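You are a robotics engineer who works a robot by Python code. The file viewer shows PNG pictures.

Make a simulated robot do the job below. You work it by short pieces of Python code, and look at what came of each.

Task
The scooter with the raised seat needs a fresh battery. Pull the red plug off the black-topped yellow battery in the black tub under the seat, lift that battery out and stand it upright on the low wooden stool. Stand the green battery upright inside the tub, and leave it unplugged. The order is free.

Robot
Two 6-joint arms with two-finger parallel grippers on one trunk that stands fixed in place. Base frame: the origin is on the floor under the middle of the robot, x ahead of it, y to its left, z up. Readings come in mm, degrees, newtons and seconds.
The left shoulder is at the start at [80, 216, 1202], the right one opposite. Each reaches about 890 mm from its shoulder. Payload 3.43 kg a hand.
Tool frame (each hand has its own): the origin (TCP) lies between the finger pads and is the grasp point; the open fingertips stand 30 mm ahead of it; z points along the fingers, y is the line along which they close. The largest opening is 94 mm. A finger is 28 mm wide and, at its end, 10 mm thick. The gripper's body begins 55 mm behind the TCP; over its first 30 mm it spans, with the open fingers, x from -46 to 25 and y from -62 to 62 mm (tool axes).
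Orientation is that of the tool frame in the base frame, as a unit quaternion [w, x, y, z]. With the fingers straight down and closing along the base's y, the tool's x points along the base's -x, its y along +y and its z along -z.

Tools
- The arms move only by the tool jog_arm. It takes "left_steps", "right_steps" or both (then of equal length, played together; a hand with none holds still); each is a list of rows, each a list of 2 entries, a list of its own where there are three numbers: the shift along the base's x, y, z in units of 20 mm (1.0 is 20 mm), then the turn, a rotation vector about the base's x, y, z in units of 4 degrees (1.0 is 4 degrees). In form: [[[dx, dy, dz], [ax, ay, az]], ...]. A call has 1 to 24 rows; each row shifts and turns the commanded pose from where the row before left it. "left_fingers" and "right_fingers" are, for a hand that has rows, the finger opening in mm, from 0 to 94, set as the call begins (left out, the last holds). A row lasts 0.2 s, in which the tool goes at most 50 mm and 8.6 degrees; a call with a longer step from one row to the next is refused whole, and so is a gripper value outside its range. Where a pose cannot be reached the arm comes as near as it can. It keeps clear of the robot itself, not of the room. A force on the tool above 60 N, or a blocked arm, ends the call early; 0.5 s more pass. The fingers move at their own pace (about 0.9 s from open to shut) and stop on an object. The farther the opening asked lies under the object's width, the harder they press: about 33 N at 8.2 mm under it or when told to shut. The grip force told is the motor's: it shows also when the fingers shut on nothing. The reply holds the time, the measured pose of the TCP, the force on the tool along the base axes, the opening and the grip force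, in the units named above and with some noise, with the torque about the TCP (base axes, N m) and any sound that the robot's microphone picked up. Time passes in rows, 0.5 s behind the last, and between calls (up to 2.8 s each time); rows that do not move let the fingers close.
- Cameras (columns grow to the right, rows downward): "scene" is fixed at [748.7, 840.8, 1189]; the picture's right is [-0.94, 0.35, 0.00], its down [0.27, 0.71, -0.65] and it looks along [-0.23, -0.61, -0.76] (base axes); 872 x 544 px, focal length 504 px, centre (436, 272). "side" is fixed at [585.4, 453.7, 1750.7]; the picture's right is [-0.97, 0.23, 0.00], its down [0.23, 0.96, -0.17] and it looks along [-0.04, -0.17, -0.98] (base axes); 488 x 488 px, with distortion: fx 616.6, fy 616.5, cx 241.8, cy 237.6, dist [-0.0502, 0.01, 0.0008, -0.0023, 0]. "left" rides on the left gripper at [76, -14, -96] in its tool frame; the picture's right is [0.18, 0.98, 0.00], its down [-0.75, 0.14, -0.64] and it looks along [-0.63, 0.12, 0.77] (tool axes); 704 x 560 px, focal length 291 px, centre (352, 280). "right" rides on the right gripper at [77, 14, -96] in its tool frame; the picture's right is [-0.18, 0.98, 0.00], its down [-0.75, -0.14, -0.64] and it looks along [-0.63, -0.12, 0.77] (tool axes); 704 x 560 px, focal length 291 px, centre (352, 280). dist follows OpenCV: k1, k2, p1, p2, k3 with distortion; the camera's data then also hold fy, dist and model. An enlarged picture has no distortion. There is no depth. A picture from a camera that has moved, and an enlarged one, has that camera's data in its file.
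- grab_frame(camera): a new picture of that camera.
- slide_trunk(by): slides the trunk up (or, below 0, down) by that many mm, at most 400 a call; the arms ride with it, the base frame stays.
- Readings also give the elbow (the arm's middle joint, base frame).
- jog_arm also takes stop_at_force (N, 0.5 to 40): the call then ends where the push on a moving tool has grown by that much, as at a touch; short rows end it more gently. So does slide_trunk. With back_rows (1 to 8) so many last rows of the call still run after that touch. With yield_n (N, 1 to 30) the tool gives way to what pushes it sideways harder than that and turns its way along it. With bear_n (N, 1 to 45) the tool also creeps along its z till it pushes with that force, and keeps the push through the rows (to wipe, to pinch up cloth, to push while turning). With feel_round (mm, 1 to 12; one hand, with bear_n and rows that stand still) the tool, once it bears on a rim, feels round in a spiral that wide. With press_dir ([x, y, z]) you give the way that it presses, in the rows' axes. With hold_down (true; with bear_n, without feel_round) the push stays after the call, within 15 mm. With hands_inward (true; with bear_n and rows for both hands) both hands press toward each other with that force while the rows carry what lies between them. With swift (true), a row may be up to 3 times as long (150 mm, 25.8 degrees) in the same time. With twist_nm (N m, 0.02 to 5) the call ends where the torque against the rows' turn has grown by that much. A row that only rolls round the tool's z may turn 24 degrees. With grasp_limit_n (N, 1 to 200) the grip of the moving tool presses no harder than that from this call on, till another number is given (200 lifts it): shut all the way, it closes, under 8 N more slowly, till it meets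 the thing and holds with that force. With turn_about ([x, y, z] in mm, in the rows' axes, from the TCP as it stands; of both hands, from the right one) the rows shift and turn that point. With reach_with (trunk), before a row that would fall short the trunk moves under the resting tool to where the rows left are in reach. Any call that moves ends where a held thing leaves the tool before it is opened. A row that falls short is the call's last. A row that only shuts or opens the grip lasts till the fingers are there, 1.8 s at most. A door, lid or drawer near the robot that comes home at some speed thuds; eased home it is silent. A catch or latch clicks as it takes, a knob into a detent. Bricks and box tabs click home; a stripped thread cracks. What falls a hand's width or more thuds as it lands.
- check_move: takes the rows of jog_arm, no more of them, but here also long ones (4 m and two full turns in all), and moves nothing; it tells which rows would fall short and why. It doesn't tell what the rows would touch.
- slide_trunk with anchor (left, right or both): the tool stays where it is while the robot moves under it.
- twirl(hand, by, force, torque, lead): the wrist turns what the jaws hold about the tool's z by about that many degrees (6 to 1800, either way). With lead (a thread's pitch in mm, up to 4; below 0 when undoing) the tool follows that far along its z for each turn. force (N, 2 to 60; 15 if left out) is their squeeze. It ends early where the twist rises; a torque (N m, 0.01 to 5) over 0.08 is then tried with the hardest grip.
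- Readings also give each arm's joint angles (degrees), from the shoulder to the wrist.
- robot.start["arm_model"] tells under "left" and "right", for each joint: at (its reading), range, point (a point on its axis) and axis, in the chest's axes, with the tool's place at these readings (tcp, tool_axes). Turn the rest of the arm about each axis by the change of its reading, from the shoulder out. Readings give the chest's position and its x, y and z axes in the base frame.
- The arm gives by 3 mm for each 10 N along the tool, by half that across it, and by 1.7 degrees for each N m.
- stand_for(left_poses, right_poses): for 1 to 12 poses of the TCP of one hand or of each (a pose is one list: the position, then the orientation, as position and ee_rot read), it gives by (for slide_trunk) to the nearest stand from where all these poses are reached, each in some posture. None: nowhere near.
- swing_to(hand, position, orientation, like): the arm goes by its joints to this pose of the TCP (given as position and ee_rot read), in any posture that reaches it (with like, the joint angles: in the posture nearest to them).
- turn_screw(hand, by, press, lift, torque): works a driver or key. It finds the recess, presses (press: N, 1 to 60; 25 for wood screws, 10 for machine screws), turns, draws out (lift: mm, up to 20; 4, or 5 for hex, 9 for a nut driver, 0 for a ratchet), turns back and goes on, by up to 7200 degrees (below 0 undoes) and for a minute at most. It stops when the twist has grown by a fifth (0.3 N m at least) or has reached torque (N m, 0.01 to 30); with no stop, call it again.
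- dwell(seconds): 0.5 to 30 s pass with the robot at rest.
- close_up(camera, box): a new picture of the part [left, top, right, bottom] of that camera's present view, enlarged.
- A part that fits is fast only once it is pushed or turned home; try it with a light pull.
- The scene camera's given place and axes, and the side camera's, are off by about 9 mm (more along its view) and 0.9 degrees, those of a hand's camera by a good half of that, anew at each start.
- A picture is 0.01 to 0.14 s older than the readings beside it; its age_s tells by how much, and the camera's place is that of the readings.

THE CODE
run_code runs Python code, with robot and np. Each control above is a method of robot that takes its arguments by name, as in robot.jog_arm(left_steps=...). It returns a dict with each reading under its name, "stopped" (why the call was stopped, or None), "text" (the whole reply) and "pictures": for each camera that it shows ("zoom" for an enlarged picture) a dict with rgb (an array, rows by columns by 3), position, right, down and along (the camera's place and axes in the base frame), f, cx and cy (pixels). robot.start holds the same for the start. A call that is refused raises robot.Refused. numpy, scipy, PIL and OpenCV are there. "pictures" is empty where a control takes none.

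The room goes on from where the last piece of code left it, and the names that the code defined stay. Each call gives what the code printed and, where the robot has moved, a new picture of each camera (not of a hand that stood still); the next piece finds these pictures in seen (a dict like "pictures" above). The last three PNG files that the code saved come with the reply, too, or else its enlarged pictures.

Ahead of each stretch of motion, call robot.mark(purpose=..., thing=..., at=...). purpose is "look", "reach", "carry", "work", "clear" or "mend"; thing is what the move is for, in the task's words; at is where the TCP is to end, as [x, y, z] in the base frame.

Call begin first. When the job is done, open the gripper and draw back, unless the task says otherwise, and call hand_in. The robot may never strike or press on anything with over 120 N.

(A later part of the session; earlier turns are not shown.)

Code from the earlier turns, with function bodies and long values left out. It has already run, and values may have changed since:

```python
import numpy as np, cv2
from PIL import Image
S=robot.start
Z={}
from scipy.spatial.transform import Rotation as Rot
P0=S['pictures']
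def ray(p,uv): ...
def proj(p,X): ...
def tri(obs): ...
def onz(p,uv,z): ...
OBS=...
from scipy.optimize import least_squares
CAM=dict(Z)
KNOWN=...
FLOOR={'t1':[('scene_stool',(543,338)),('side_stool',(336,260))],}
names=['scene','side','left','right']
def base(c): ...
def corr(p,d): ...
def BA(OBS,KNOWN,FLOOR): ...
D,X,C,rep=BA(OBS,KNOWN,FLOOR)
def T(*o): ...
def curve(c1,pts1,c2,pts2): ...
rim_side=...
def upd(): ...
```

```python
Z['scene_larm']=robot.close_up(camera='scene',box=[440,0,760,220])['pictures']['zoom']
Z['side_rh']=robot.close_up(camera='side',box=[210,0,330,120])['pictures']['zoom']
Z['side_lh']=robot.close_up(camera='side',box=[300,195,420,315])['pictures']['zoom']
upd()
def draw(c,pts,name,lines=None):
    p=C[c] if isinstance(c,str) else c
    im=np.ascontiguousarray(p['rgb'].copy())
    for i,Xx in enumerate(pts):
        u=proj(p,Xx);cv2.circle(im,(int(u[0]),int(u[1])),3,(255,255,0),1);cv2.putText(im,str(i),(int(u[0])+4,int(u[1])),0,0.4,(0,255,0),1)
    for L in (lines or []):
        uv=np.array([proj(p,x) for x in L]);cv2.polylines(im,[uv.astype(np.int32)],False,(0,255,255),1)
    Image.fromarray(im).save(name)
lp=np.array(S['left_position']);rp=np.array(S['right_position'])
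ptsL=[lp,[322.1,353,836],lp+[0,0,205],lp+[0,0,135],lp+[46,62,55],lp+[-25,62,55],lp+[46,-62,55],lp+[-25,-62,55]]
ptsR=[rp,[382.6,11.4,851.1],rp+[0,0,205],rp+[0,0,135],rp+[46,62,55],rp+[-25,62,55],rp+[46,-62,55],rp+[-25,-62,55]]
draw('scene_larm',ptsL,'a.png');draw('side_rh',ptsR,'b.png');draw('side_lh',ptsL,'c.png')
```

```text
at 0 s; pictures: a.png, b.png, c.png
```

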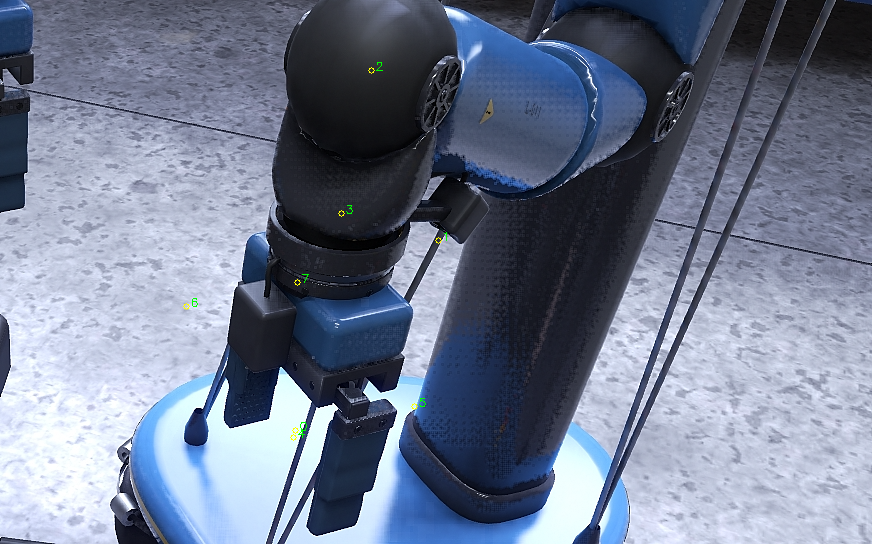

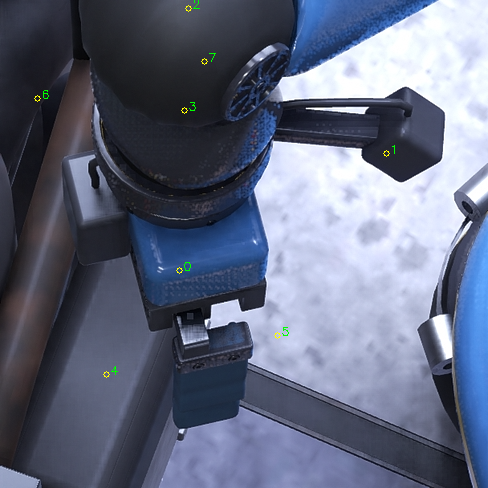

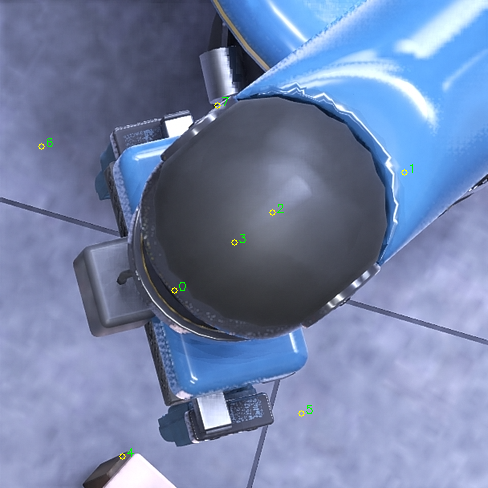

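```python
AM=S['arm_model']
def fk(hand,q,cz,full=False):
    m=AM[hand];R=np.eye(3);t=np.zeros(3);pts=[]
    for i in range(7):
        p=np.array(m['point'][i]);pts.append(R@p+t)
        ax=np.array(m['axis'][i],float)
        if np.linalg.norm(ax)<.5: continue
        Ri=Rot.from_rotvec(ax/np.linalg.norm(ax)*np.radians(q[i]-m['at'][i])).as_matrix()
        t=R@(p-Ri@p)+t;R=R@Ri
    c=np.array([0.4,0.4,cz])
    P=R@np.array(m['tcp'])+t+c;Rt=R@np.array(m['tool_axes']).T
    return (P,Rt,np.array(pts)+c) if full else (P,Rt)
def ik(hand,P,R,cz,q0=None):
    m=AM[hand];idx=[0,1,3,4,5,6];q0=np.array(m['at'] if q0 is None else q0,float)
    lo=np.array([m['range'][i][0] for i in idx]);hi=np.array([m['range'][i][1] for i in idx])
    def f(x):
        q=np.zeros(7);q[idx]=x;p,r=fk(hand,q,cz)
        return np.r_[p-P,200*Rot.from_matrix(r@R.T).as_rotvec()]
    s=least_squares(f,np.clip(q0[idx],lo+.1,hi-.1),bounds=(lo,hi));q=np.zeros(7);q[idx]=s.x
    return q,float(np.linalg.norm(s.fun))
R0=np.diag([-1.,1,-1])
def ori(yaw,tilt=0):
    # tilt>0: fingers lean outward along the yaw direction (wrist nearer the robot)
    return Rot.from_euler('z',yaw,degrees=True).as_matrix()@Rot.from_euler('y',-tilt,degrees=True).as_matrix()@R0
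A_=np.array([.545,.838,0]);B_=np.array([.838,-.545,0])
def st(Xx): return np.array([Xx@A_,Xx@B_,Xx[2]])
def xy(s,t,z): return s*A_+t*B_+[0,0,z]
print(ori(0,15)[:,2].round(2).tolist())
Z['side_panel']=robot.close_up(camera='side',box=[120,100,330,310])['pictures']['zoom']
Z['scene_panel']=robot.close_up(camera='scene',box=[200,140,560,365])['pictures']['zoom']
upd()
for nm,P,Rr in [('plug',[790,95,599],ori(-20,15)),('old',[770,102.5,562],ori(-20,8)),('old10',[770,102.5,562],ori(-20,10)),('stool',[413,545,235],ori(34,8)),('green',[704,365,378],ori(55,0)),('green8',[704,365,378],ori(55,8)),('gtub',xy(480,575,557),ori(57,0)),('gtub8',xy(484,577,557),ori(57,8))]:
    for cz in (760,800,840,880):
        q,e=ik('left',np.array(P,float),Rr,cz);print(nm,cz,q,round(e,1))
```

```text
[0.26, 0.0, -0.97]
plug 760 [ -8.9  76.    0.   36.7   2.9 -98.  -10.4] 0.0
plug 800 [ -8.9  72.2   0.   37.5   2.9 -95.  -10.5] 0.0
plug 840 [ -8.9  69.3   0.   36.4   2.9 -91.  -10.7] 0.0
plug 880 [ -8.9  67.4   0.   33.1   2.9 -85.8 -11. ] 0.0
old 760 [  -8.9   74.1    0.    34.9    1.6 -101.2  -10.7] 0.0
old 800 [ -8.9  71.1   0.   34.1   1.6 -97.3 -10.8] 0.0
old 840 [ -8.9  69.1   0.   30.9   1.5 -92.2 -10.9] 0.0
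old 880 [ -8.9  69.2   0.   23.6   1.5 -85.  -11.1] 0.0
old10 760 [  -8.8   71.5    0.    40.3    2.  -102.   -10.6] 0.0
old10 800 [ -8.8  68.4   0.   39.6   2.  -98.2 -10.8] 0.0
old10 840 [ -8.8  66.1   0.   37.    1.9 -93.4 -10.9] 0.0
old10 880 [ -8.8  65.1   0.   32.    1.9 -87.3 -11.1] 0.0
stool 760 [ 45.4  13.6   0.   86.9   1.6 -92.6 -11.2] 0.0
stool 800 [ 45.4  13.5   0.   79.8   1.6 -85.5 -11.4] 0.0
stool 840 [ 45.4  14.4   0.   71.4   1.6 -77.9 -11.6] 0.0
stool 880 [ 45.4  16.4   0.   61.    1.7 -69.6 -11.8] 0.0
green 760 [ 13.4  56.2   0.   39.4  -0.  -95.5  41.6] 0.0
green 800 [ 13.4  57.8   0.   28.8  -0.  -86.6  41.6] 0.0
green 840 [ 13.4  62.2   0.   12.5  -0.  -73.7  41.6] 5.1
green 880 [ 13.4  58.9   0.   12.5  -0.  -68.1  41.6] 16.8
green8 760 [ 11.7  50.    0.   51.1  -5.5 -95.3  42.5] 0.0
green8 800 [ 11.7  49.8   0.   44.3  -5.5 -88.4  43.2] 0.0
green8 840 [ 11.7  51.5   0.   33.8  -5.6 -79.6  44. ] 0.0
green8 880 [ 11.7  58.3   0.   12.5  -6.  -64.4  45.6] 3.5
gtub 760 [ -10.8   75.7    0.    30.9    0.  -106.6   67.9] 0.0
gtub 800 [ -10.8   72.9    0.    29.7    0.  -102.6   67.9] 0.0
gtub 840 [-10.8  71.6   0.   25.3   0.  -96.9  67.9] 0.0
gtub 880 [-10.8  74.2   0.   12.5   0.  -86.5  67.8] 1.1
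gtub8 760 [ -12.9   72.6    0.    37.2   -7.8 -106.9   67.4] 0.0
gtub8 800 [ -12.9   69.6    0.    36.2   -7.7 -103.    67.9] 0.0
gtub8 840 [-12.9  67.7   0.   33.   -7.6 -97.9  68.6] 0.0
gtub8 880 [-12.9  67.5   0.   26.4  -7.5 -91.1  69.5] 0.0
at 0 s; pictures: 023_zoom.png, 024_zoom.png
```

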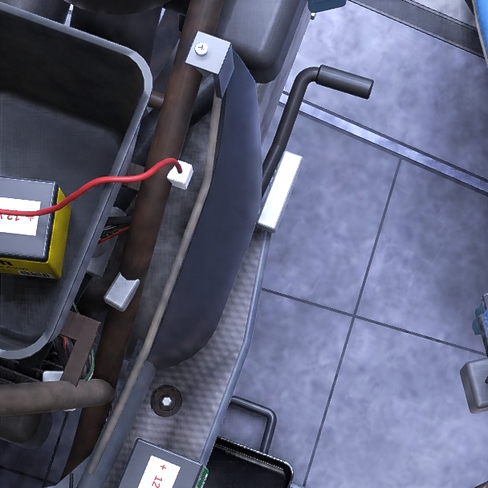

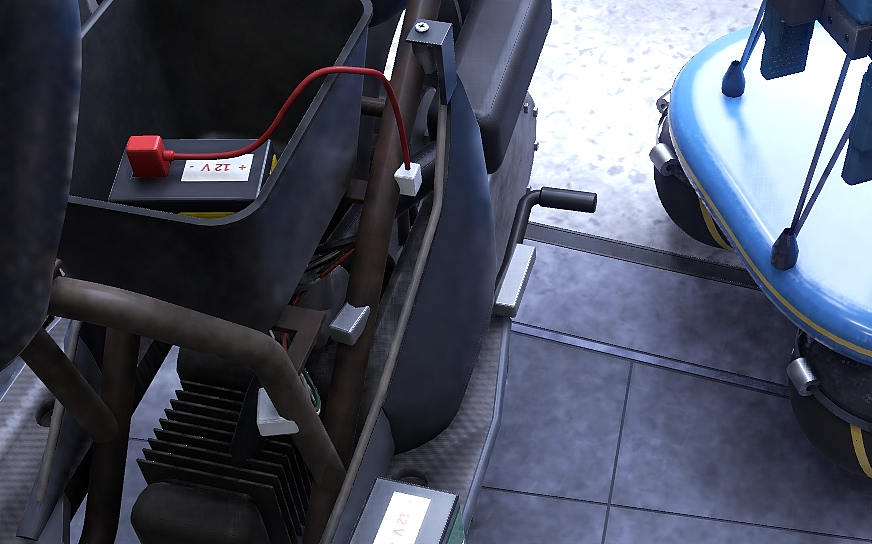

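```python
def TT(n,*o):
    Xx,e=T(*o);print(n,Xx,'st',st(Xx),e)
TT('panel bend',('side_panel',(206,183)),('scene_panel',(437,205)),('left_conn',(337,274)))
TT('panel edge end',('scene_green',(257,257)),('side_green',(88,168)),('right_green',(163,347)))
TT('panel top end',('left_conn',(8,237)),('right_tub',(108,55)))
TT('lug',('side_panel',(122,290)),('scene_panel',(349,320)))
TT('peg a',('side_panel',(293,155)),('scene_panel',(526,245)),('left_conn',(343,40)))
TT('peg b',('side_panel',(267,227)),('scene_panel',(505,307)),('left_conn',(453,132)))
TT('kick',('side_panel',(370,88)),('scene_panel',(594,200)))
TT('post',('scene_rh',(428,212)),('right',(87,247)))
TT('post2',('scene_rh',(90,174)),('right',(110,369)))
TT('cap',('scene_rh',(178,365)),('side',(166,43)))
TT('tube join',('side_panel',(95,392)),('scene_panel',(335,475)))
TT('tube bend',('side_seat',(300,210)),('scene_panel',(265,350)))
TT('floorboard corner',('side_panel',(247,350)),('scene_panel',(499,420)))
TT('panel bottom',('side_panel',(190,358)),('scene_panel',(425,445)))
print('panel silhouette (vertical-ish rays)')
for uv in [(250,110),(262,170),(255,230),(235,290),(215,335)]:
    print([st(onz(C['side_panel'],uv,z)) for z in (350,450)])
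print('seat',[ (onz(C['side_seat'],(251,280),z)) for z in (700,800,900,1000)])
for uv in [(232,150),(222,70),(205,20),(228,230),(215,280)]:
    TT('seat edge',('scene',uv),('side_seat',(251,280)))
```

```text
panel bend [579.9  85.8 445.2] st [387.9 439.2 445.2] [1.2 0.2 1. ]
panel edge end [759.6 320.5 315.7] st [682.5 461.9 315.7] [3.3 5.8 3.3]
panel top end [535.8 -14.4 522.9] st [279.9 456.8 522.9] [0.2 0.2]
lug [682.1 162.6 416.3] st [508.  483.  416.3] [0.5 0.5]
peg a [482.5  40.5 310.3] st [296.9 382.2 310.3] [2.1 4.1 4.8]
peg b [528.9 109.6 312.9] st [380.1 383.5 312.9] [0.4 1.3 1. ]
kick [386.6 -17.6 293.3] st [196.  333.5 293.3] [0.4 0.4]
post [ 459.6 -188.7  681.3] st [ 92.4 487.9 681.3] [0.6 0.6]
post2 [ 606.6 -292.7  675.6] st [ 85.3 667.8 675.6] [3.5 3.5]
cap [ 602.1 -135.7  655.7] st [214.4 578.5 655.7] [0.4 0.4]
tube join [732.7 238.6 316.6] st [599.3 484.  316.6] [4.9 4.9]
tube bend [788.5 265.7 545.2] st [652.4 516.  545.2] [36.3 36.3]
floorboard corner [577.7 230.2 309.8] st [507.8 358.6 309.8] [0.5 0.5]
panel bottom [640.8 220.5 290.2] st [534.  416.8 290.2] [3.7 3.7]
panel silhouette (vertical-ish rays)
[array([278.9, 437.6, 350. ]), array([309.1, 423.8, 450. ])]
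[array([334.5, 404.5, 350. ]), array([360.6, 393.1, 450. ])]
[array([395.6, 390. , 350. ]), array([417.4, 379.6, 450. ])]
[array([460.3, 387.9, 350. ]), array([477.4, 377.6, 450. ])]
[array([509.8, 391. , 350. ]), array([523.4, 380.6, 450. ])]
seat [array([830.6, 315.2, 700. ]), array([807.5, 328.5, 800. ]), array([784.3, 341.7, 900. ]), array([ 761.2,  355. , 1000. ])]
seat edge [793.2 336.4 859.4] st [714.2 481.4 859.4] [0.5 0.5]
seat edge [773.7 348.7 953.8] st [713.9 458.4 953.8] [1.8 1.8]
seat edge [ 768.5  354.6 1001. ] st [ 716.   450.7 1001. ] [7.3 7.3]
seat edge [828.  319.2 732.5] st [718.7 519.9 732.5] [4.8 4.8]
seat edge [862.4 305.9 633.5] st [726.4 556.  633.5] [16. 16.]
at 0 s; pictures: none, as the robot has not moved
```

```python
from scipy.spatial.transform import Slerp, RotationSpline
from scipy.interpolate import PchipInterpolator, CubicSpline
TT('shock',('scene_rh',(508,350)),('right',(60,130)))
TT('shock2',('scene_rh',(508,530)),('right',(140,100)))
TT('button',('scene',(579,241)),('side',(411,174)))
LAST=S
def pose(hand,r=None):
    r=r or LAST;q=r[hand+'_ee_rot']
    return np.array(r[hand+'_position'],float),Rot.from_quat([q[1],q[2],q[3],q[0]]).as_matrix()
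def path(wps,n,ease=0.25):
    Ps=np.array([w[0] for w in wps],float);Rs=Rot.from_matrix(np.array([w[1] for w in wps]))
    seg=[max(np.linalg.norm(Ps[i+1]-Ps[i]),np.degrees((Rs[i+1]*Rs[i].inv()).magnitude())*5.5,1e-3) for i in range(len(Ps)-1)]
    u=np.r_[0,np.cumsum(seg)];u/=u[-1]
    tt=(np.arange(n)+.5)/n;v=np.minimum(1,np.minimum(tt,1-tt)/ease) if ease else np.ones(n)
    s=np.clip(np.r_[0,np.cumsum(v)]/v.sum(),0,1)
    Pp=PchipInterpolator(u,Ps)(s);Rr=Slerp(u,Rs)(s)
    return Pp,Rr
def rows(pr):
    Pp,Rr=pr
    out=[[((Pp[i+1]-Pp[i])/20).tolist(),(np.degrees((Rr[i+1]*Rr[i].inv()).as_rotvec())/4).tolist()] for i in range(len(Pp)-1)]
    return out
def chk(hand,pr,cz,q0=None,every=2):
    Pp,Rr=pr;q=LAST[hand+'_joint angles'] if q0 is None else q0
    rw=rows(pr);print('max step',round(max(np.linalg.norm(r[0])*20 for r in rw),1),round(max(np.linalg.norm(r[1])*4 for r in rw),1))
    for i in range(len(Pp)):
        q,e=ik(hand,Pp[i],Rr[i].as_matrix(),cz,q)
        if i%every==0 or e>.5 or i==len(Pp)-1: print(i,Pp[i],'st',st(Pp[i])[:2],q,round(e,1))
    return q
HOV=(np.array([765,104,772.]),ori(-20,18))
PARK=(np.array([565,-131,835.]),ori(10,80))
pl=path([pose('left'),HOV],16);pr=path([pose('right'),PARK],16)
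ql=chk('left',pl,1201);qr=chk('right',pr,1201)
for cz in (1100,1000,900,850,820):
    ql,e=ik('left',*HOV,cz,ql);qr,e2=ik('right',*PARK,cz,qr);el=fk('right',qr,cz,True)[2][3];print(cz,ql,round(e,1),qr,round(e2,1),el,st(el))
print(robot.check_move(left_steps=rows(pl),right_steps=rows(pr))['text'])
```

```text
shock [ 398.9 -259.4  561.5] st [ -0.  475.7 561.5] [0.1 0.1]
shock2 [ 399.7 -250.9  448.2] st [  7.6 471.7 448.2] [6.7 6.7]
button [ 85.6 143.7 272.1] st [167.1  -6.6 272.1] [1.4 1.4]
max step 37.7 2.2
0 [399.2 367.7 739.1] st [525.7 134.1] [  25.4    1.9    0.   113.6   -0.  -115.   -25.4] 1.0
1 [403.  365.  739.4] st [525.5 138.8] [  24.8    2.2    0.   113.3    0.1 -115.   -25. ] 0.6
2 [414.4 356.7 740.5] st [524.8 152.9] [  23.1    3.2    0.   112.4    0.4 -114.8  -23.7] 0.0
4 [460.2 323.8 744.6] st [522.1 209.2] [  16.6    7.2    0.   108.3    1.5 -112.6  -19.2] 0.0
6 [521.1 279.8 750.1] st [518.5 284.2] [   9.3   13.4    0.   100.8    2.4 -108.5  -15. ] 0.0
8 [582.1 235.8 755.5] st [514.9 359.3] [   3.4   20.6    0.    91.     2.9 -103.   -12.5] 0.0
10 [643.1 191.9 761. ] st [511.3 434.3] [ -1.3  28.9   0.   78.5   3.1 -95.7 -11.3] 0.0
12 [704.  147.9 766.5] st [507.7 509.3] [ -5.1  38.9   0.   61.7   3.4 -85.9 -11.3] 0.0
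14 [749.8 115.  770.6] st [505.  565.6] [ -7.5  49.3   0.   42.6   3.7 -75.  -12.1] 0.0
16 [765. 104. 772.] st [504.1 584.4] [ -8.2  54.5   0.   32.4   3.9 -69.3 -12.6] 0.0
max step 15.2 6.7
0 [460.9  -4.1 754.4] st [247.8 388.5] [ -29.    15.2    0.    99.3   -0.  -114.5   28.9] 0.0
2 [465.2  -9.4 757.8] st [245.7 395. ] [ -28.8   14.     0.   101.7   -1.4 -112.6   27.7] 0.0
4 [478.2 -25.2 767.8] st [239.5 414.5] [ -27.8   10.     0.   108.1   -5.2 -105.6   24.4] 0.0
6 [495.6 -46.4 781.3] st [231.2 440.6] [-26.1   4.4   0.  114.6  -8.7 -93.6  20.7] 0.0
8 [513.  -67.5 794.7] st [223.  466.7] [-23.5  -1.1   0.  118.5 -10.6 -78.7  17.5] 0.0
10 [530.3 -88.7 808.1] st [214.7 492.7] [-19.8  -5.9   0.  119.5 -10.8 -61.3  14.3] 0.0
12 [ 547.6 -109.9  821.6] st [206.4 518.8] [-15.2  -9.2   0.  117.6  -8.5 -42.1   9.9] 0.0
14 [ 560.7 -125.7  831.6] st [200.2 538.3] [-11.1 -10.2   0.  114.2  -3.  -27.3   3.3] 0.0
16 [ 565. -131.  835.] st [198.1 544.9] [ -9.8 -10.2   0.  112.7   0.6 -22.5  -0.6] 0.0
1100 [ -8.2  54.2   0.   51.1   3.6 -87.7 -11.4] 0.0 [ -9.8  -5.8   0.  127.3   0.3 -41.5  -0.3] 0.0 [  80.4 -215.2  735.9] [-136.5  184.7  735.9]
1000 [ -8.2  60.3   0.   57.3   3.7 -99.9 -10.6] 0.0 [ -9.8   4.7   0.  137.6   0.3 -62.3  -0.2] 0.0 [ 145.8 -203.9  642.1] [-91.4 233.3 642.1]
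900 [  -8.2   69.9    0.    56.1    3.8 -108.3  -10. ] 0.0 [ -9.8  21.3   0.  142.5   0.2 -83.8  -0.1] 0.0 [ 243.8 -187.1  576. ] [-23.9 306.3 576. ]
850 [  -8.2   75.9    0.    52.7    3.9 -110.9   -9.8] 0.0 [ -9.8  31.1   0.  142.7   0.2 -93.7  -0. ] 0.0 [ 295.8 -178.1  558.9] [ 12.  345.  558.9]
820 [  -8.2   79.9    0.    49.6    3.9 -111.9   -9.8] 0.0 [ -9.8  37.1   0.  142.    0.2 -99.1  -0. ] 0.0 [ 324.9 -173.1  553.6] [ 32.  366.6 553.6]
every row is in reach
at 0 s; pictures: scene, side
```

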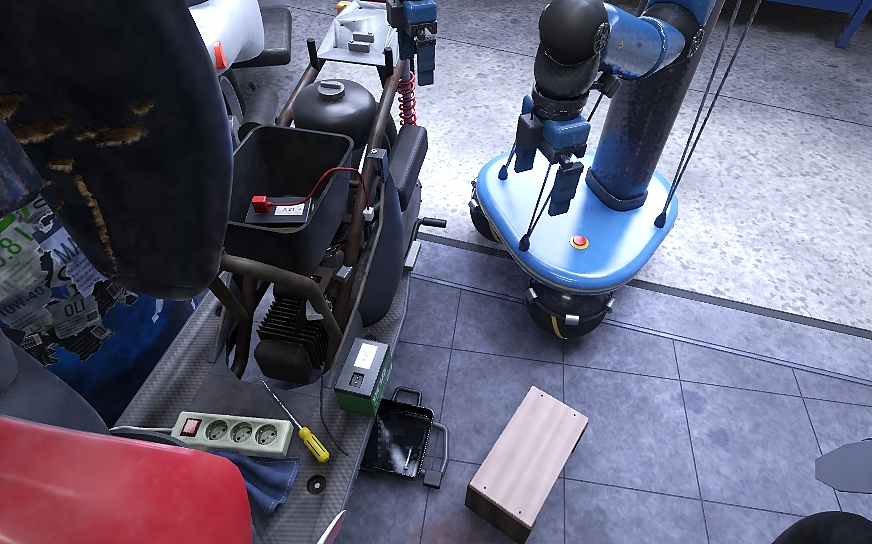

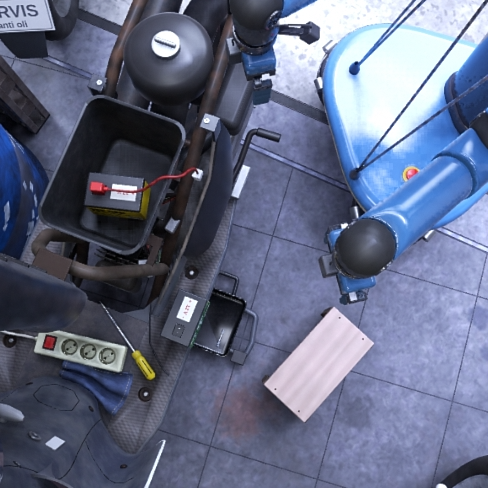

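```python
def show(r,hands=('left',)):
    global LAST
    LAST=r
    print('stopped:',r['stopped'],'t',r['time_s'],'chest',r.get('chest position'))
    for h in hands:
        print(h,r[h+'_position'],r[h+'_ee_rot'],'F',r[h+'_force'],'T',r[h+'_torque'],'open',r[h+'_opening'],r[h+'_grasp_force'],r[h+'_joint angles'])
    ex=[l for l in r['text'].split('\n') if not l.startswith(('left_','right_','chest','time_s','trunk travel'))]
    if ex: print(ex)
    return r
PARK=(np.array([559,-105,832.]),ori(13,80))
pl=path([pose('left'),HOV],15);pr=path([pose('right'),PARK],15)
robot.mark(purpose='reach',thing='red plug',at=[790,95,599])
r=show(robot.jog_arm(left_steps=rows(pl),right_steps=rows(pr),left_fingers=46),('left','right'))
if not r['stopped']:
    r=show(robot.slide_trunk(by=850-r['chest position'][2],anchor='both'),('left','right'))
```

```text
stopped: None t 3.5 chest [0.4, 0.4, 1201.0]
left [764.0, 104.1, 771.2] [0.153, 0.17, 0.973, -0.029] F [0.3, -0.1, 1.1] T [-0.03, 0.02, 0.01] open 45.7 0.0 [-8.1, 54.5, 0.0, 32.2, 4.1, -69.2, -12.6]
right [557.4, -105.7, 831.2] [0.638, -0.088, 0.761, 0.073] F [-0.2, 0.4, -0.2] T [0.0, 0.0, 0.04] open 93.8 0.2 [-12.9, -10.5, 0.0, 112.2, 0.3, -21.7, -0.3]
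["left joints allow a turn about the tool's z of: [160.0, -180.0]", "right joints allow a turn about the tool's z of: [170.0, -170.0]"]
stopped: None t 9.4 chest [0.6, -0.8, 851.5]
left [764.1, 104.2, 771.6] [0.153, 0.17, 0.973, -0.029] F [1.3, 0.5, -0.4] T [-0.02, 0.04, 0.02] open 45.7 0.1 [-8.1, 75.6, 0.0, 53.1, 4.1, -111.0, -9.7]
right [557.6, -105.6, 831.2] [0.639, -0.086, 0.761, 0.072] F [0.5, 0.8, 1.3] T [0.0, 0.02, 0.03] open 93.8 0.1 [-12.9, 30.2, 0.0, 142.9, 0.1, -93.1, 0.0]
at 9 s; pictures: scene, right, left, side
```

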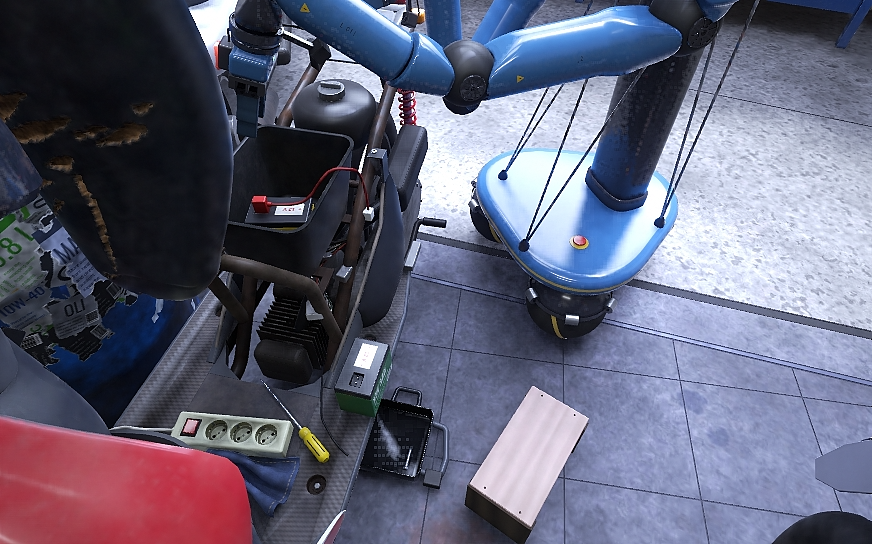

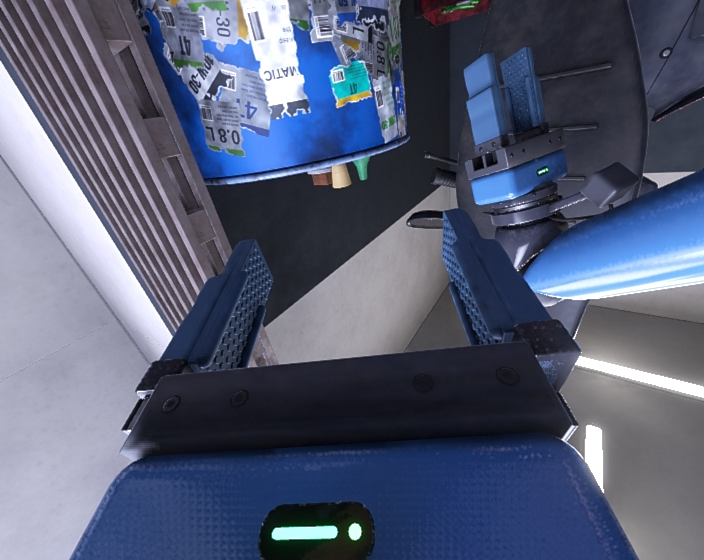

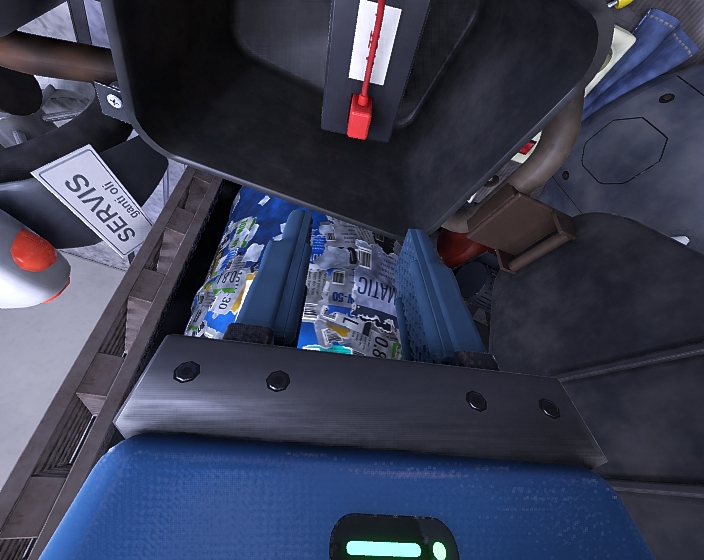

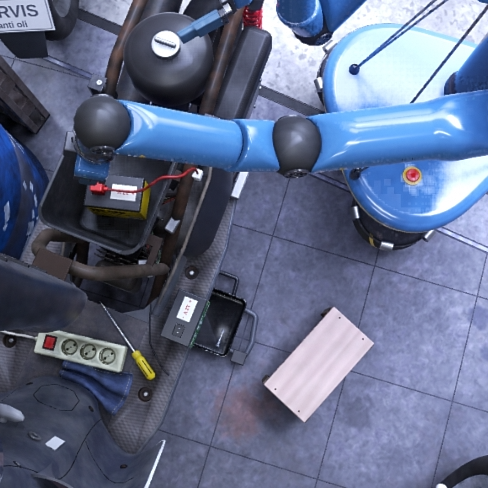

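```python
RL0=pose('left',S)[1]
dLt=np.r_[RL0.T@D['left'][:3],RL0.T@D['left'][3:]]
def hcorr(p):
    R=pose('left')[1];return corr(p,np.r_[R@dLt[:3],R@dLt[3:]])
z=robot.close_up(camera='left',box=[270,0,470,159])['pictures']['zoom'];C['l1']=hcorr(z)
plugc=[[805.8,81.6,590.2],[785.5,88.1,590.2],[790.6,103,590.2],[810.7,96.5,590.2]]
pts=plugc+[X[k] for k in('old_FL','old_NL','old_lab3','old_lab1','old_lab2')]
draw('l1',pts,'a.png')
print([proj(C['l1'],p) for p in pts])
z=robot.close_up(camera='left',box=[270,180,470,339])['pictures']['zoom'];C['l1f']=hcorr(z)
Pt,Rt=pose('left');w=45.7/2
draw('l1f',[Pt+Rt@np.array(v) for v in[(14,-w,30),(-14,-w,30),(14,w,30),(-14,w,30),(14,-w,0),(14,w,0),(0,0,0),(0,0,30)]],'b.png')
```

```text
[array([280. , 476.8]), array([291.7, 392.2]), array([356.6, 404.8]), array([340.5, 487.3]), array([185. , 450.3]), array([419.5, 498. ]), array([402.6, 294.9]), array([322.3, -11.8]), array([469.5,  24.7])]
at 9 s; pictures: a.png, b.png
```

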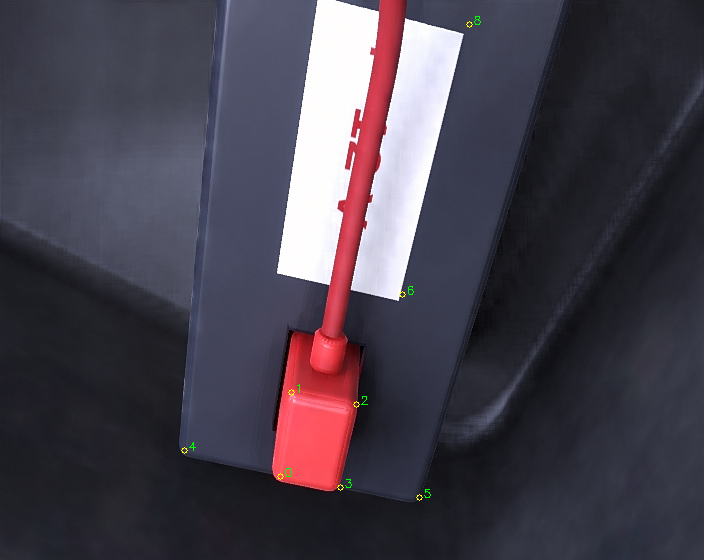

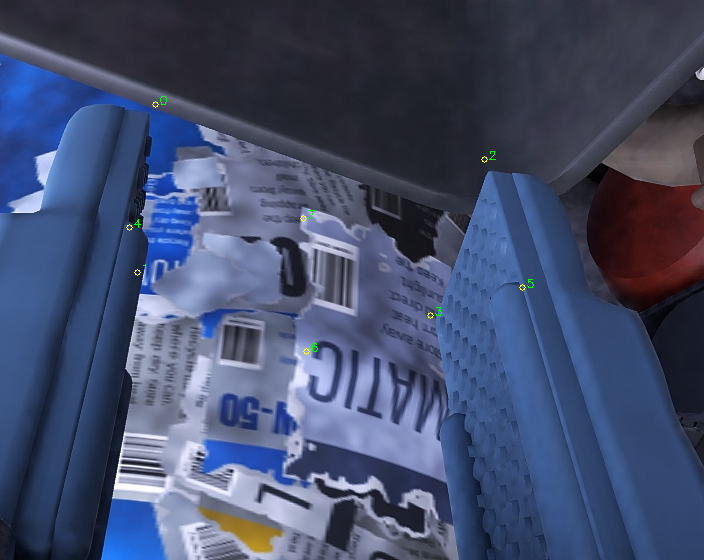

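```python
RP=ori(-20,18)
GP=np.array([792.2,93.6,602.5])
pl=path([pose('left'),(GP+[0,0,55],RP),(GP,RP)],11,ease=.35)
chk('left',pl,851.5,every=3)
r=show(robot.jog_arm(left_steps=rows(pl)))
C['l2']=hcorr(robot.close_up(camera='left',box=[260,130,460,289])['pictures']['zoom'])
Z['s2']=robot.close_up(camera='scene',box=[200,120,392,240])['pictures']['zoom']
```

```text
max step 24.3 0.1
0 [764.1 104.2 771.6] st [503.8 583.5] [  -8.2   75.5    0.    53.1    4.1 -111.1   -9.6] 0.0
3 [774.7 100.2 744.7] st [506.2 594.6] [  -8.4   74.6    0.    49.8    3.9 -106.8   -9.8] 0.0
6 [791.2  94.  676.6] st [510.  611.8] [ -8.7  71.5   0.   43.3   3.5 -97.2 -10.2] 0.0
9 [792.2  93.6 615.2] st [510.2 612.9] [ -8.8  66.8   0.   42.1   3.5 -91.1 -10.6] 0.0
11 [792.2  93.6 602.5] st [510.2 612.9] [ -8.8  65.9   0.   41.4   3.5 -89.7 -10.7] 0.0
stopped: None t 12.0 chest [0.7, -0.8, 851.5]
left [792.4, 93.2, 601.0] [0.153, 0.171, 0.973, -0.025] F [0.8, -0.7, -0.5] T [0.0, -0.03, 0.0] open 45.7 0.0 [-8.9, 66.1, 0.0, 41.1, 3.1, -89.5, -10.6]
["left joints allow a turn about the tool's z of: [160.0, -180.0]"]
at 12 s; pictures: scene, left, side, 033_zoom.png, 034_zoom.png
```

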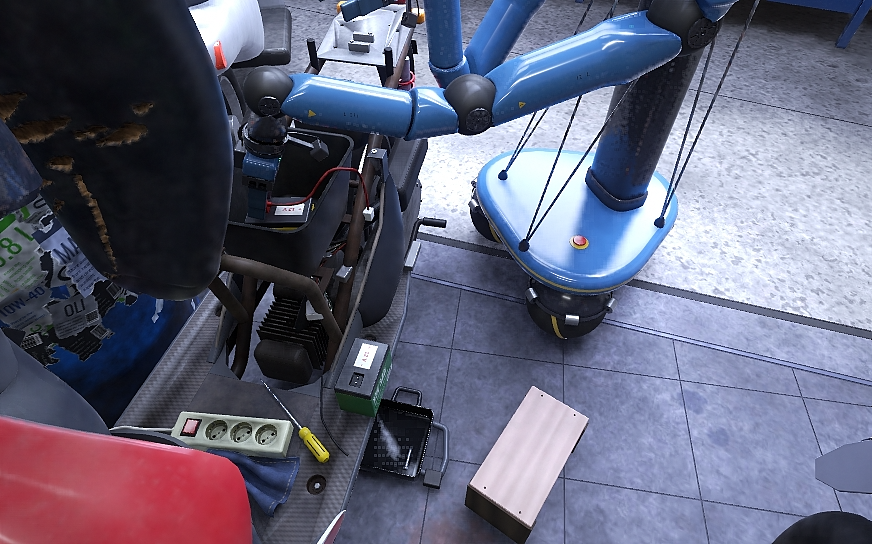

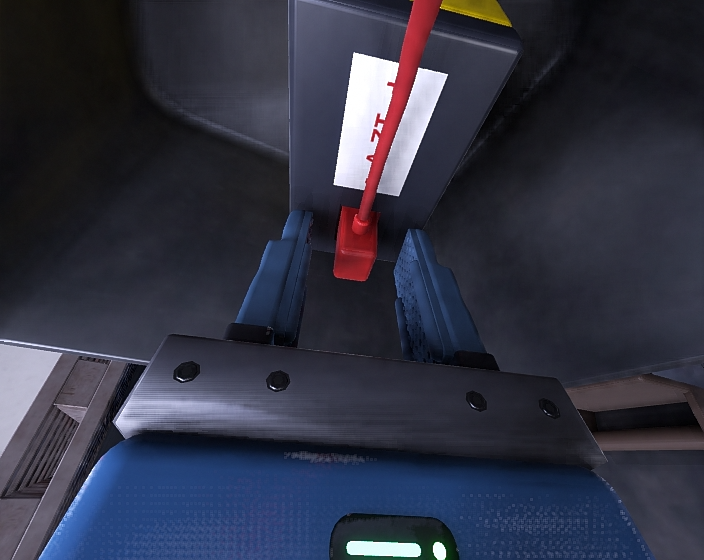

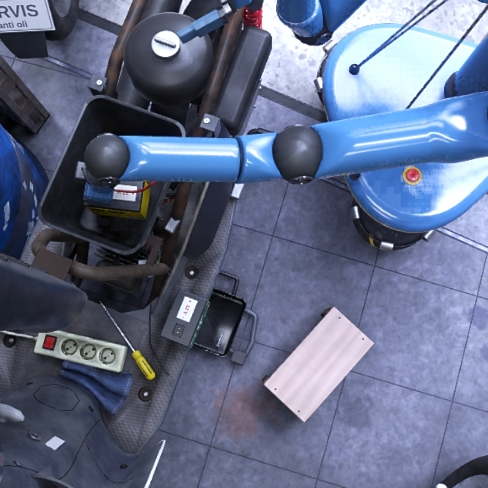

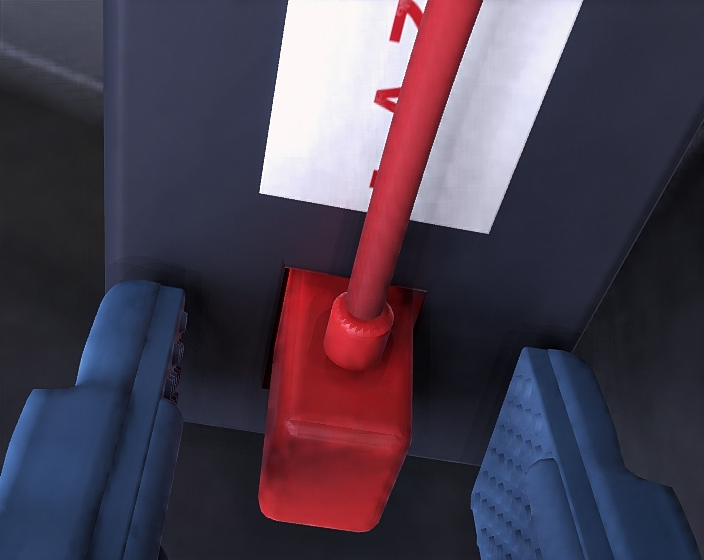

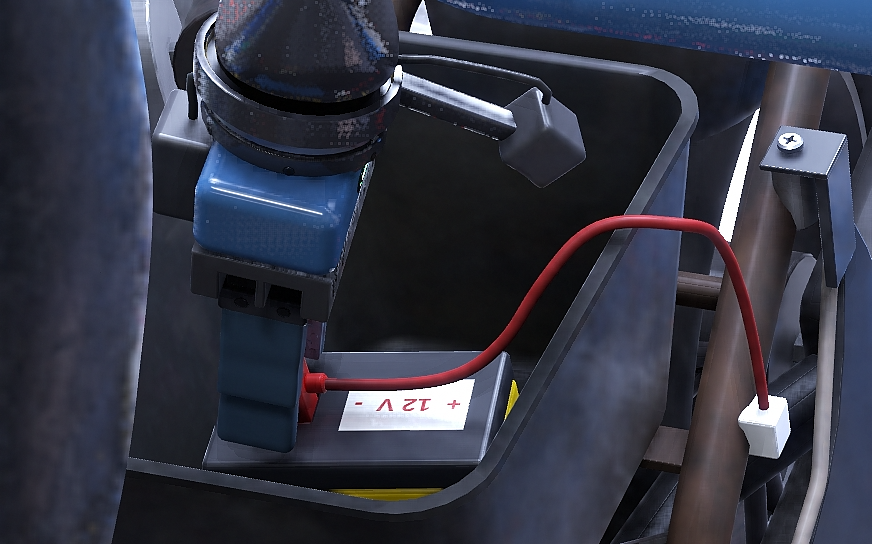

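```python
Z0=[[0,0,0],[0,0,0]]
robot.mark(purpose='work',thing='red plug',at=[792,93,640])
r=show(robot.jog_arm(left_steps=[Z0],left_fingers=0))
if 12<r['left_opening']<24:
    r=show(robot.jog_arm(left_steps=[[[0,0,d/20],[0,0,0]] for d in (2,3,4,5,6,7,7,5)]))
C['l2']=hcorr(robot.close_up(camera='left',box=[260,130,460,289])['pictures']['zoom'])
Z['s2']=robot.close_up(camera='scene',box=[200,120,392,240])['pictures']['zoom']
```

```text
stopped: None t 13.9 chest [1.1, -0.8, 851.5]
left [792.1, 92.8, 601.1] [0.153, 0.17, 0.973, -0.026] F [2.1, -1.1, 0.2] T [-0.09, -0.09, -0.02] open 17.0 33.2 [-8.9, 66.0, 0.0, 41.4, 3.2, -89.7, -10.6]
["left joints allow a turn about the tool's z of: [160.0, -180.0]"]
stopped: None t 15.9 chest [0.7, -0.8, 851.5]
left [792.6, 94.7, 642.3] [0.153, 0.17, 0.973, -0.025] F [0.0, -0.3, -0.3] T [0.0, -0.03, -0.02] open 17.0 32.4 [-8.8, 68.9, 0.0, 42.5, 3.1, -93.8, -10.4]
["left joints allow a turn about the tool's z of: [160.0, -180.0]", 'heard: pop']
at 16 s; pictures: scene, left, side, 038_zoom.png, 039_zoom.png
```

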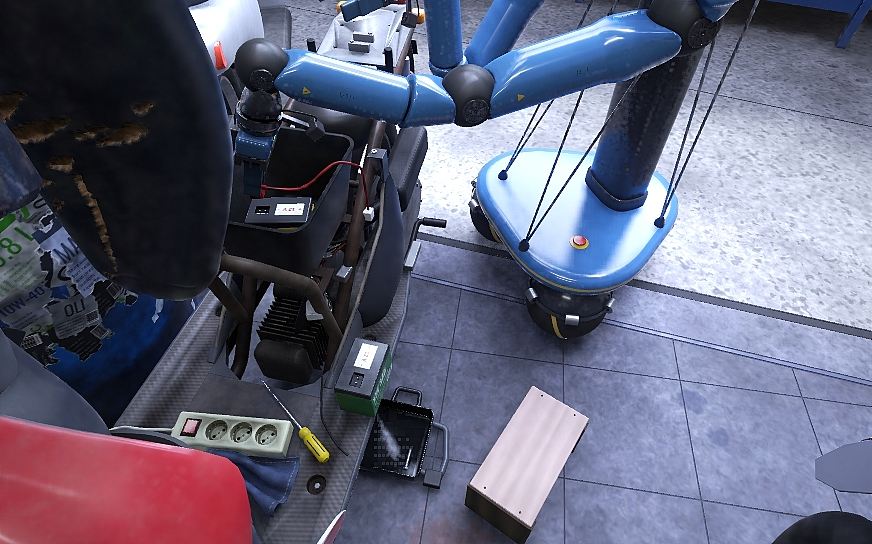

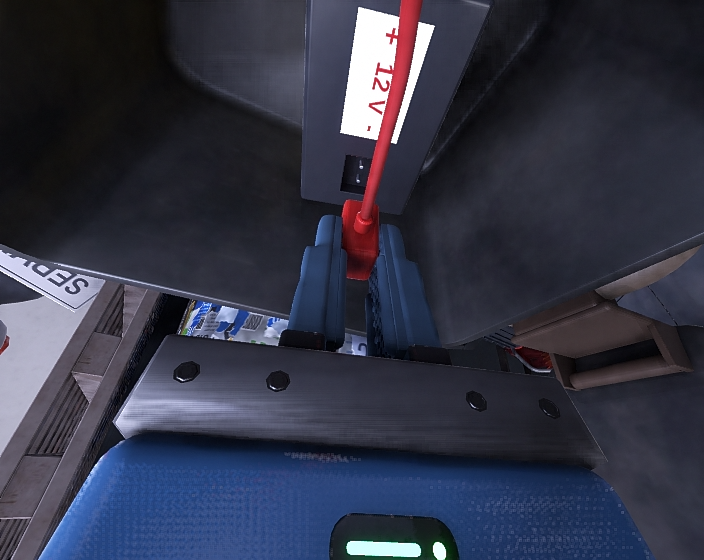

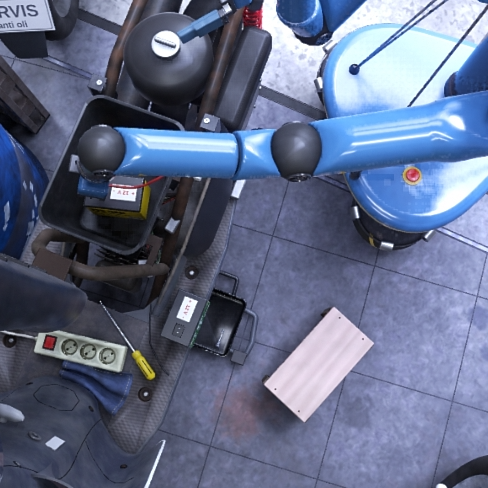

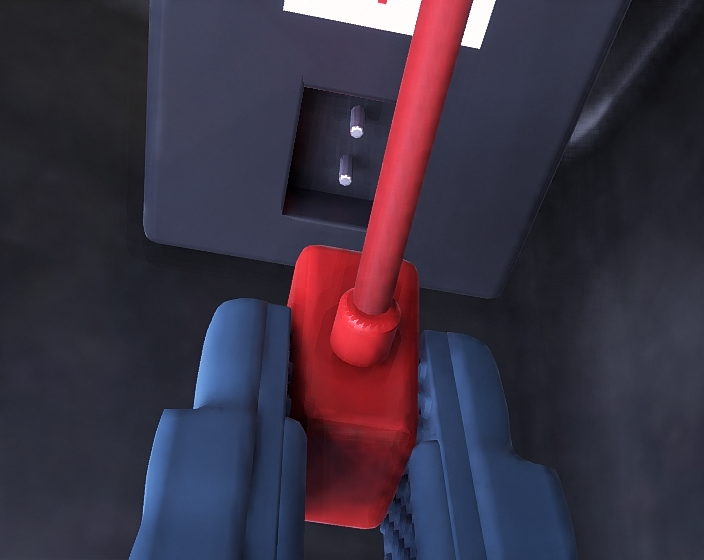

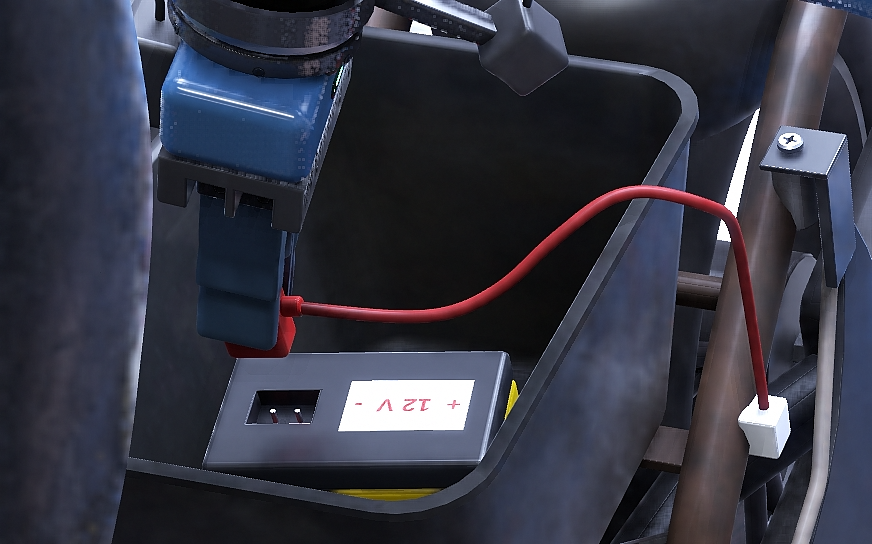

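```python
def ori3(az,tilt,roll):
    return Rot.from_euler('z',az,degrees=True).as_matrix()@Rot.from_euler('y',-tilt,degrees=True).as_matrix()@Rot.from_euler('z',roll,degrees=True).as_matrix()@R0
ANCH=X['conn']
W=[pose('left'),(xy(515,585,692),ori3(-18,25,5)),(xy(535,480,700),ori3(-12,35,42)),(xy(545,365,625),ori3(-8,38,85)),(xy(515,305,490),ori3(-8,34,115))]
pl=path(W,20)
chk('left',pl,851.5)
for P_,R_ in zip(*pl):
    pg=P_+R_.as_matrix()[:,2]*30;print(st(pg),round(np.linalg.norm(pg-ANCH)),end='; ')
print(robot.check_move(left_steps=rows(pl))['text'])
```

```text
max step 38.3 8.7
0 [792.6  94.7 642.3] st [511.3 612.6] [ -8.8  69.    0.   42.4   3.2 -93.8 -10.4] 0.0
2 [785.1 100.8 663.7] st [512.3 603. ] [ -8.2  66.2   0.   51.7   3.7 -98.1  -8.2] 0.0
4 [764.2 118.8 693.5] st [516.  575.6] [  -6.6   60.5    0.    68.8    5.1 -103.8   -0.6] 0.0
6 [734.7 147.5 698.1] st [524.  535.3] [  -4.    53.9    0.    83.1    6.6 -107.7   14.3] 0.0
8 [704.7 176.9 699.9] st [532.3 494.1] [  -1.4   48.1    0.    95.2    7.1 -110.1   29.8] 0.0
10 [672.4 207.1 693.8] st [540.  450.6] [   1.8   42.8    0.   104.9    8.3 -112.3   45.3] 0.0
12 [638.6 238.8 665.8] st [548.2 405. ] [   5.8   35.5    0.   112.8   10.1 -112.    60.2] 0.0
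14 [603.3 257.7 625.4] st [544.7 365.1] [   8.5   26.5    0.   119.6   10.7 -109.    75.2] 0.0
16 [567.7 263.4 563.6] st [530.2 332.2] [   9.7   16.3    0.   122.6   10.3 -104.2   89.2] 0.0
18 [544.2 265.2 509.3] st [518.9 311.5] [ 10.6   8.5   0.  122.2  10.4 -97.6  97.5] 0.0
20 [536.3 265.3 490. ] st [514.6 304.8] [ 10.8   6.    0.  121.7  10.4 -95.  100.2] 0.0
[513.5 621.5 613.7] 233; [513.9 619.4 618.9] 234; [514.9 613.1 635.5] 240; [516.7 602.7 658.9] 249; [519.4 588.2 666.5] 247; [523.3 569.7 669.5] 242; [528.2 549.7 672.1] 238; [533.2 529.8 673.8] 235; [537.9 509.8 675. ] 234; [541.9 489.1 675.1] 232; [546.5 466.9 669.5] 229; [551.5 444.1 657.9] 224; [555.3 421.6 641.9] 218; [556.2 400.5 622.7] 211; [552.5 381.8 601.8] 202; [545.2 364.1 573.8] 191; [537.7 348.  539.3] 183; [531.2 335.6 508.2] 181; [526.1 326.9 484.6] 183; [522.8 321.7 470. ] 186; [521.7 320.  465.1] 187; every row is in reach
at 16 s; pictures: scene, side
```

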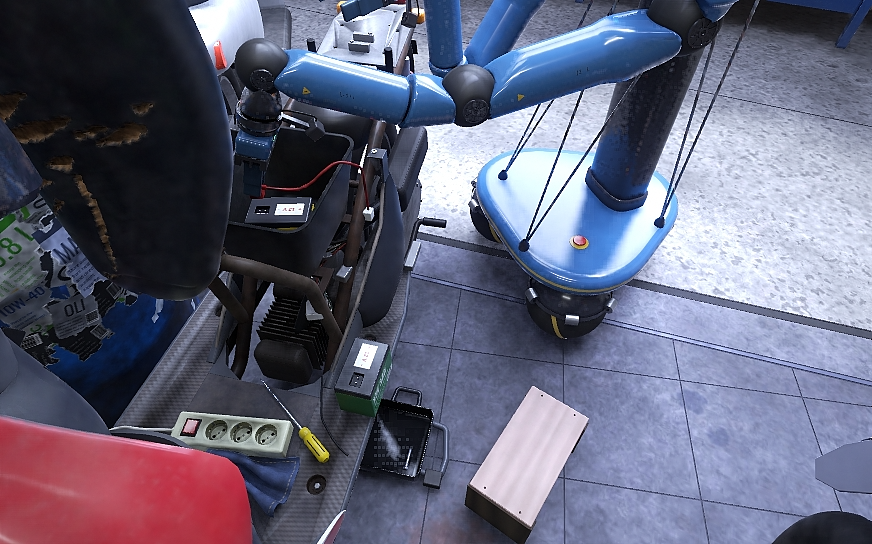

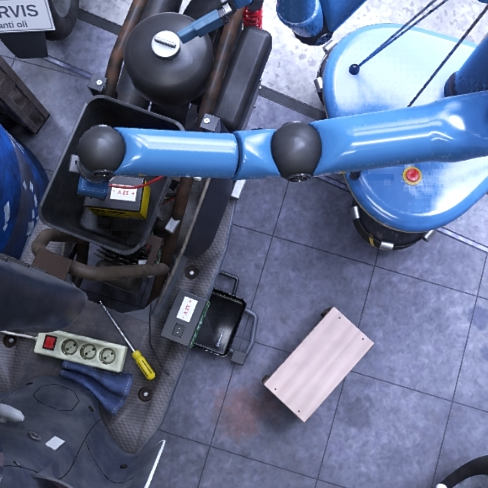

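```python
pl=path(W,22)
robot.mark(purpose='carry',thing='red plug',at=xy(470,332,365).round().tolist())
r=show(robot.jog_arm(left_steps=rows(pl)))
Z['s2']=robot.close_up(camera='scene',box=[290,130,560,330])['pictures']['zoom']
Z['d2']=robot.close_up(camera='side',box=[140,130,320,310])['pictures']['zoom']
```

```text
stopped: None t 20.8 chest [0.6, -0.8, 851.5]
left [535.8, 263.6, 489.6] [-0.143, 0.767, -0.571, 0.255] F [-0.2, 0.2, 0.3] T [0.01, -0.02, 0.01] open 17.0 32.8 [10.4, 6.0, 0.0, 121.7, 9.9, -95.0, 100.2]
["left joints allow a turn about the tool's z of: [270.0, -70.0]"]
at 21 s; pictures: scene, left, side, 044_zoom.png, 045_zoom.png
```

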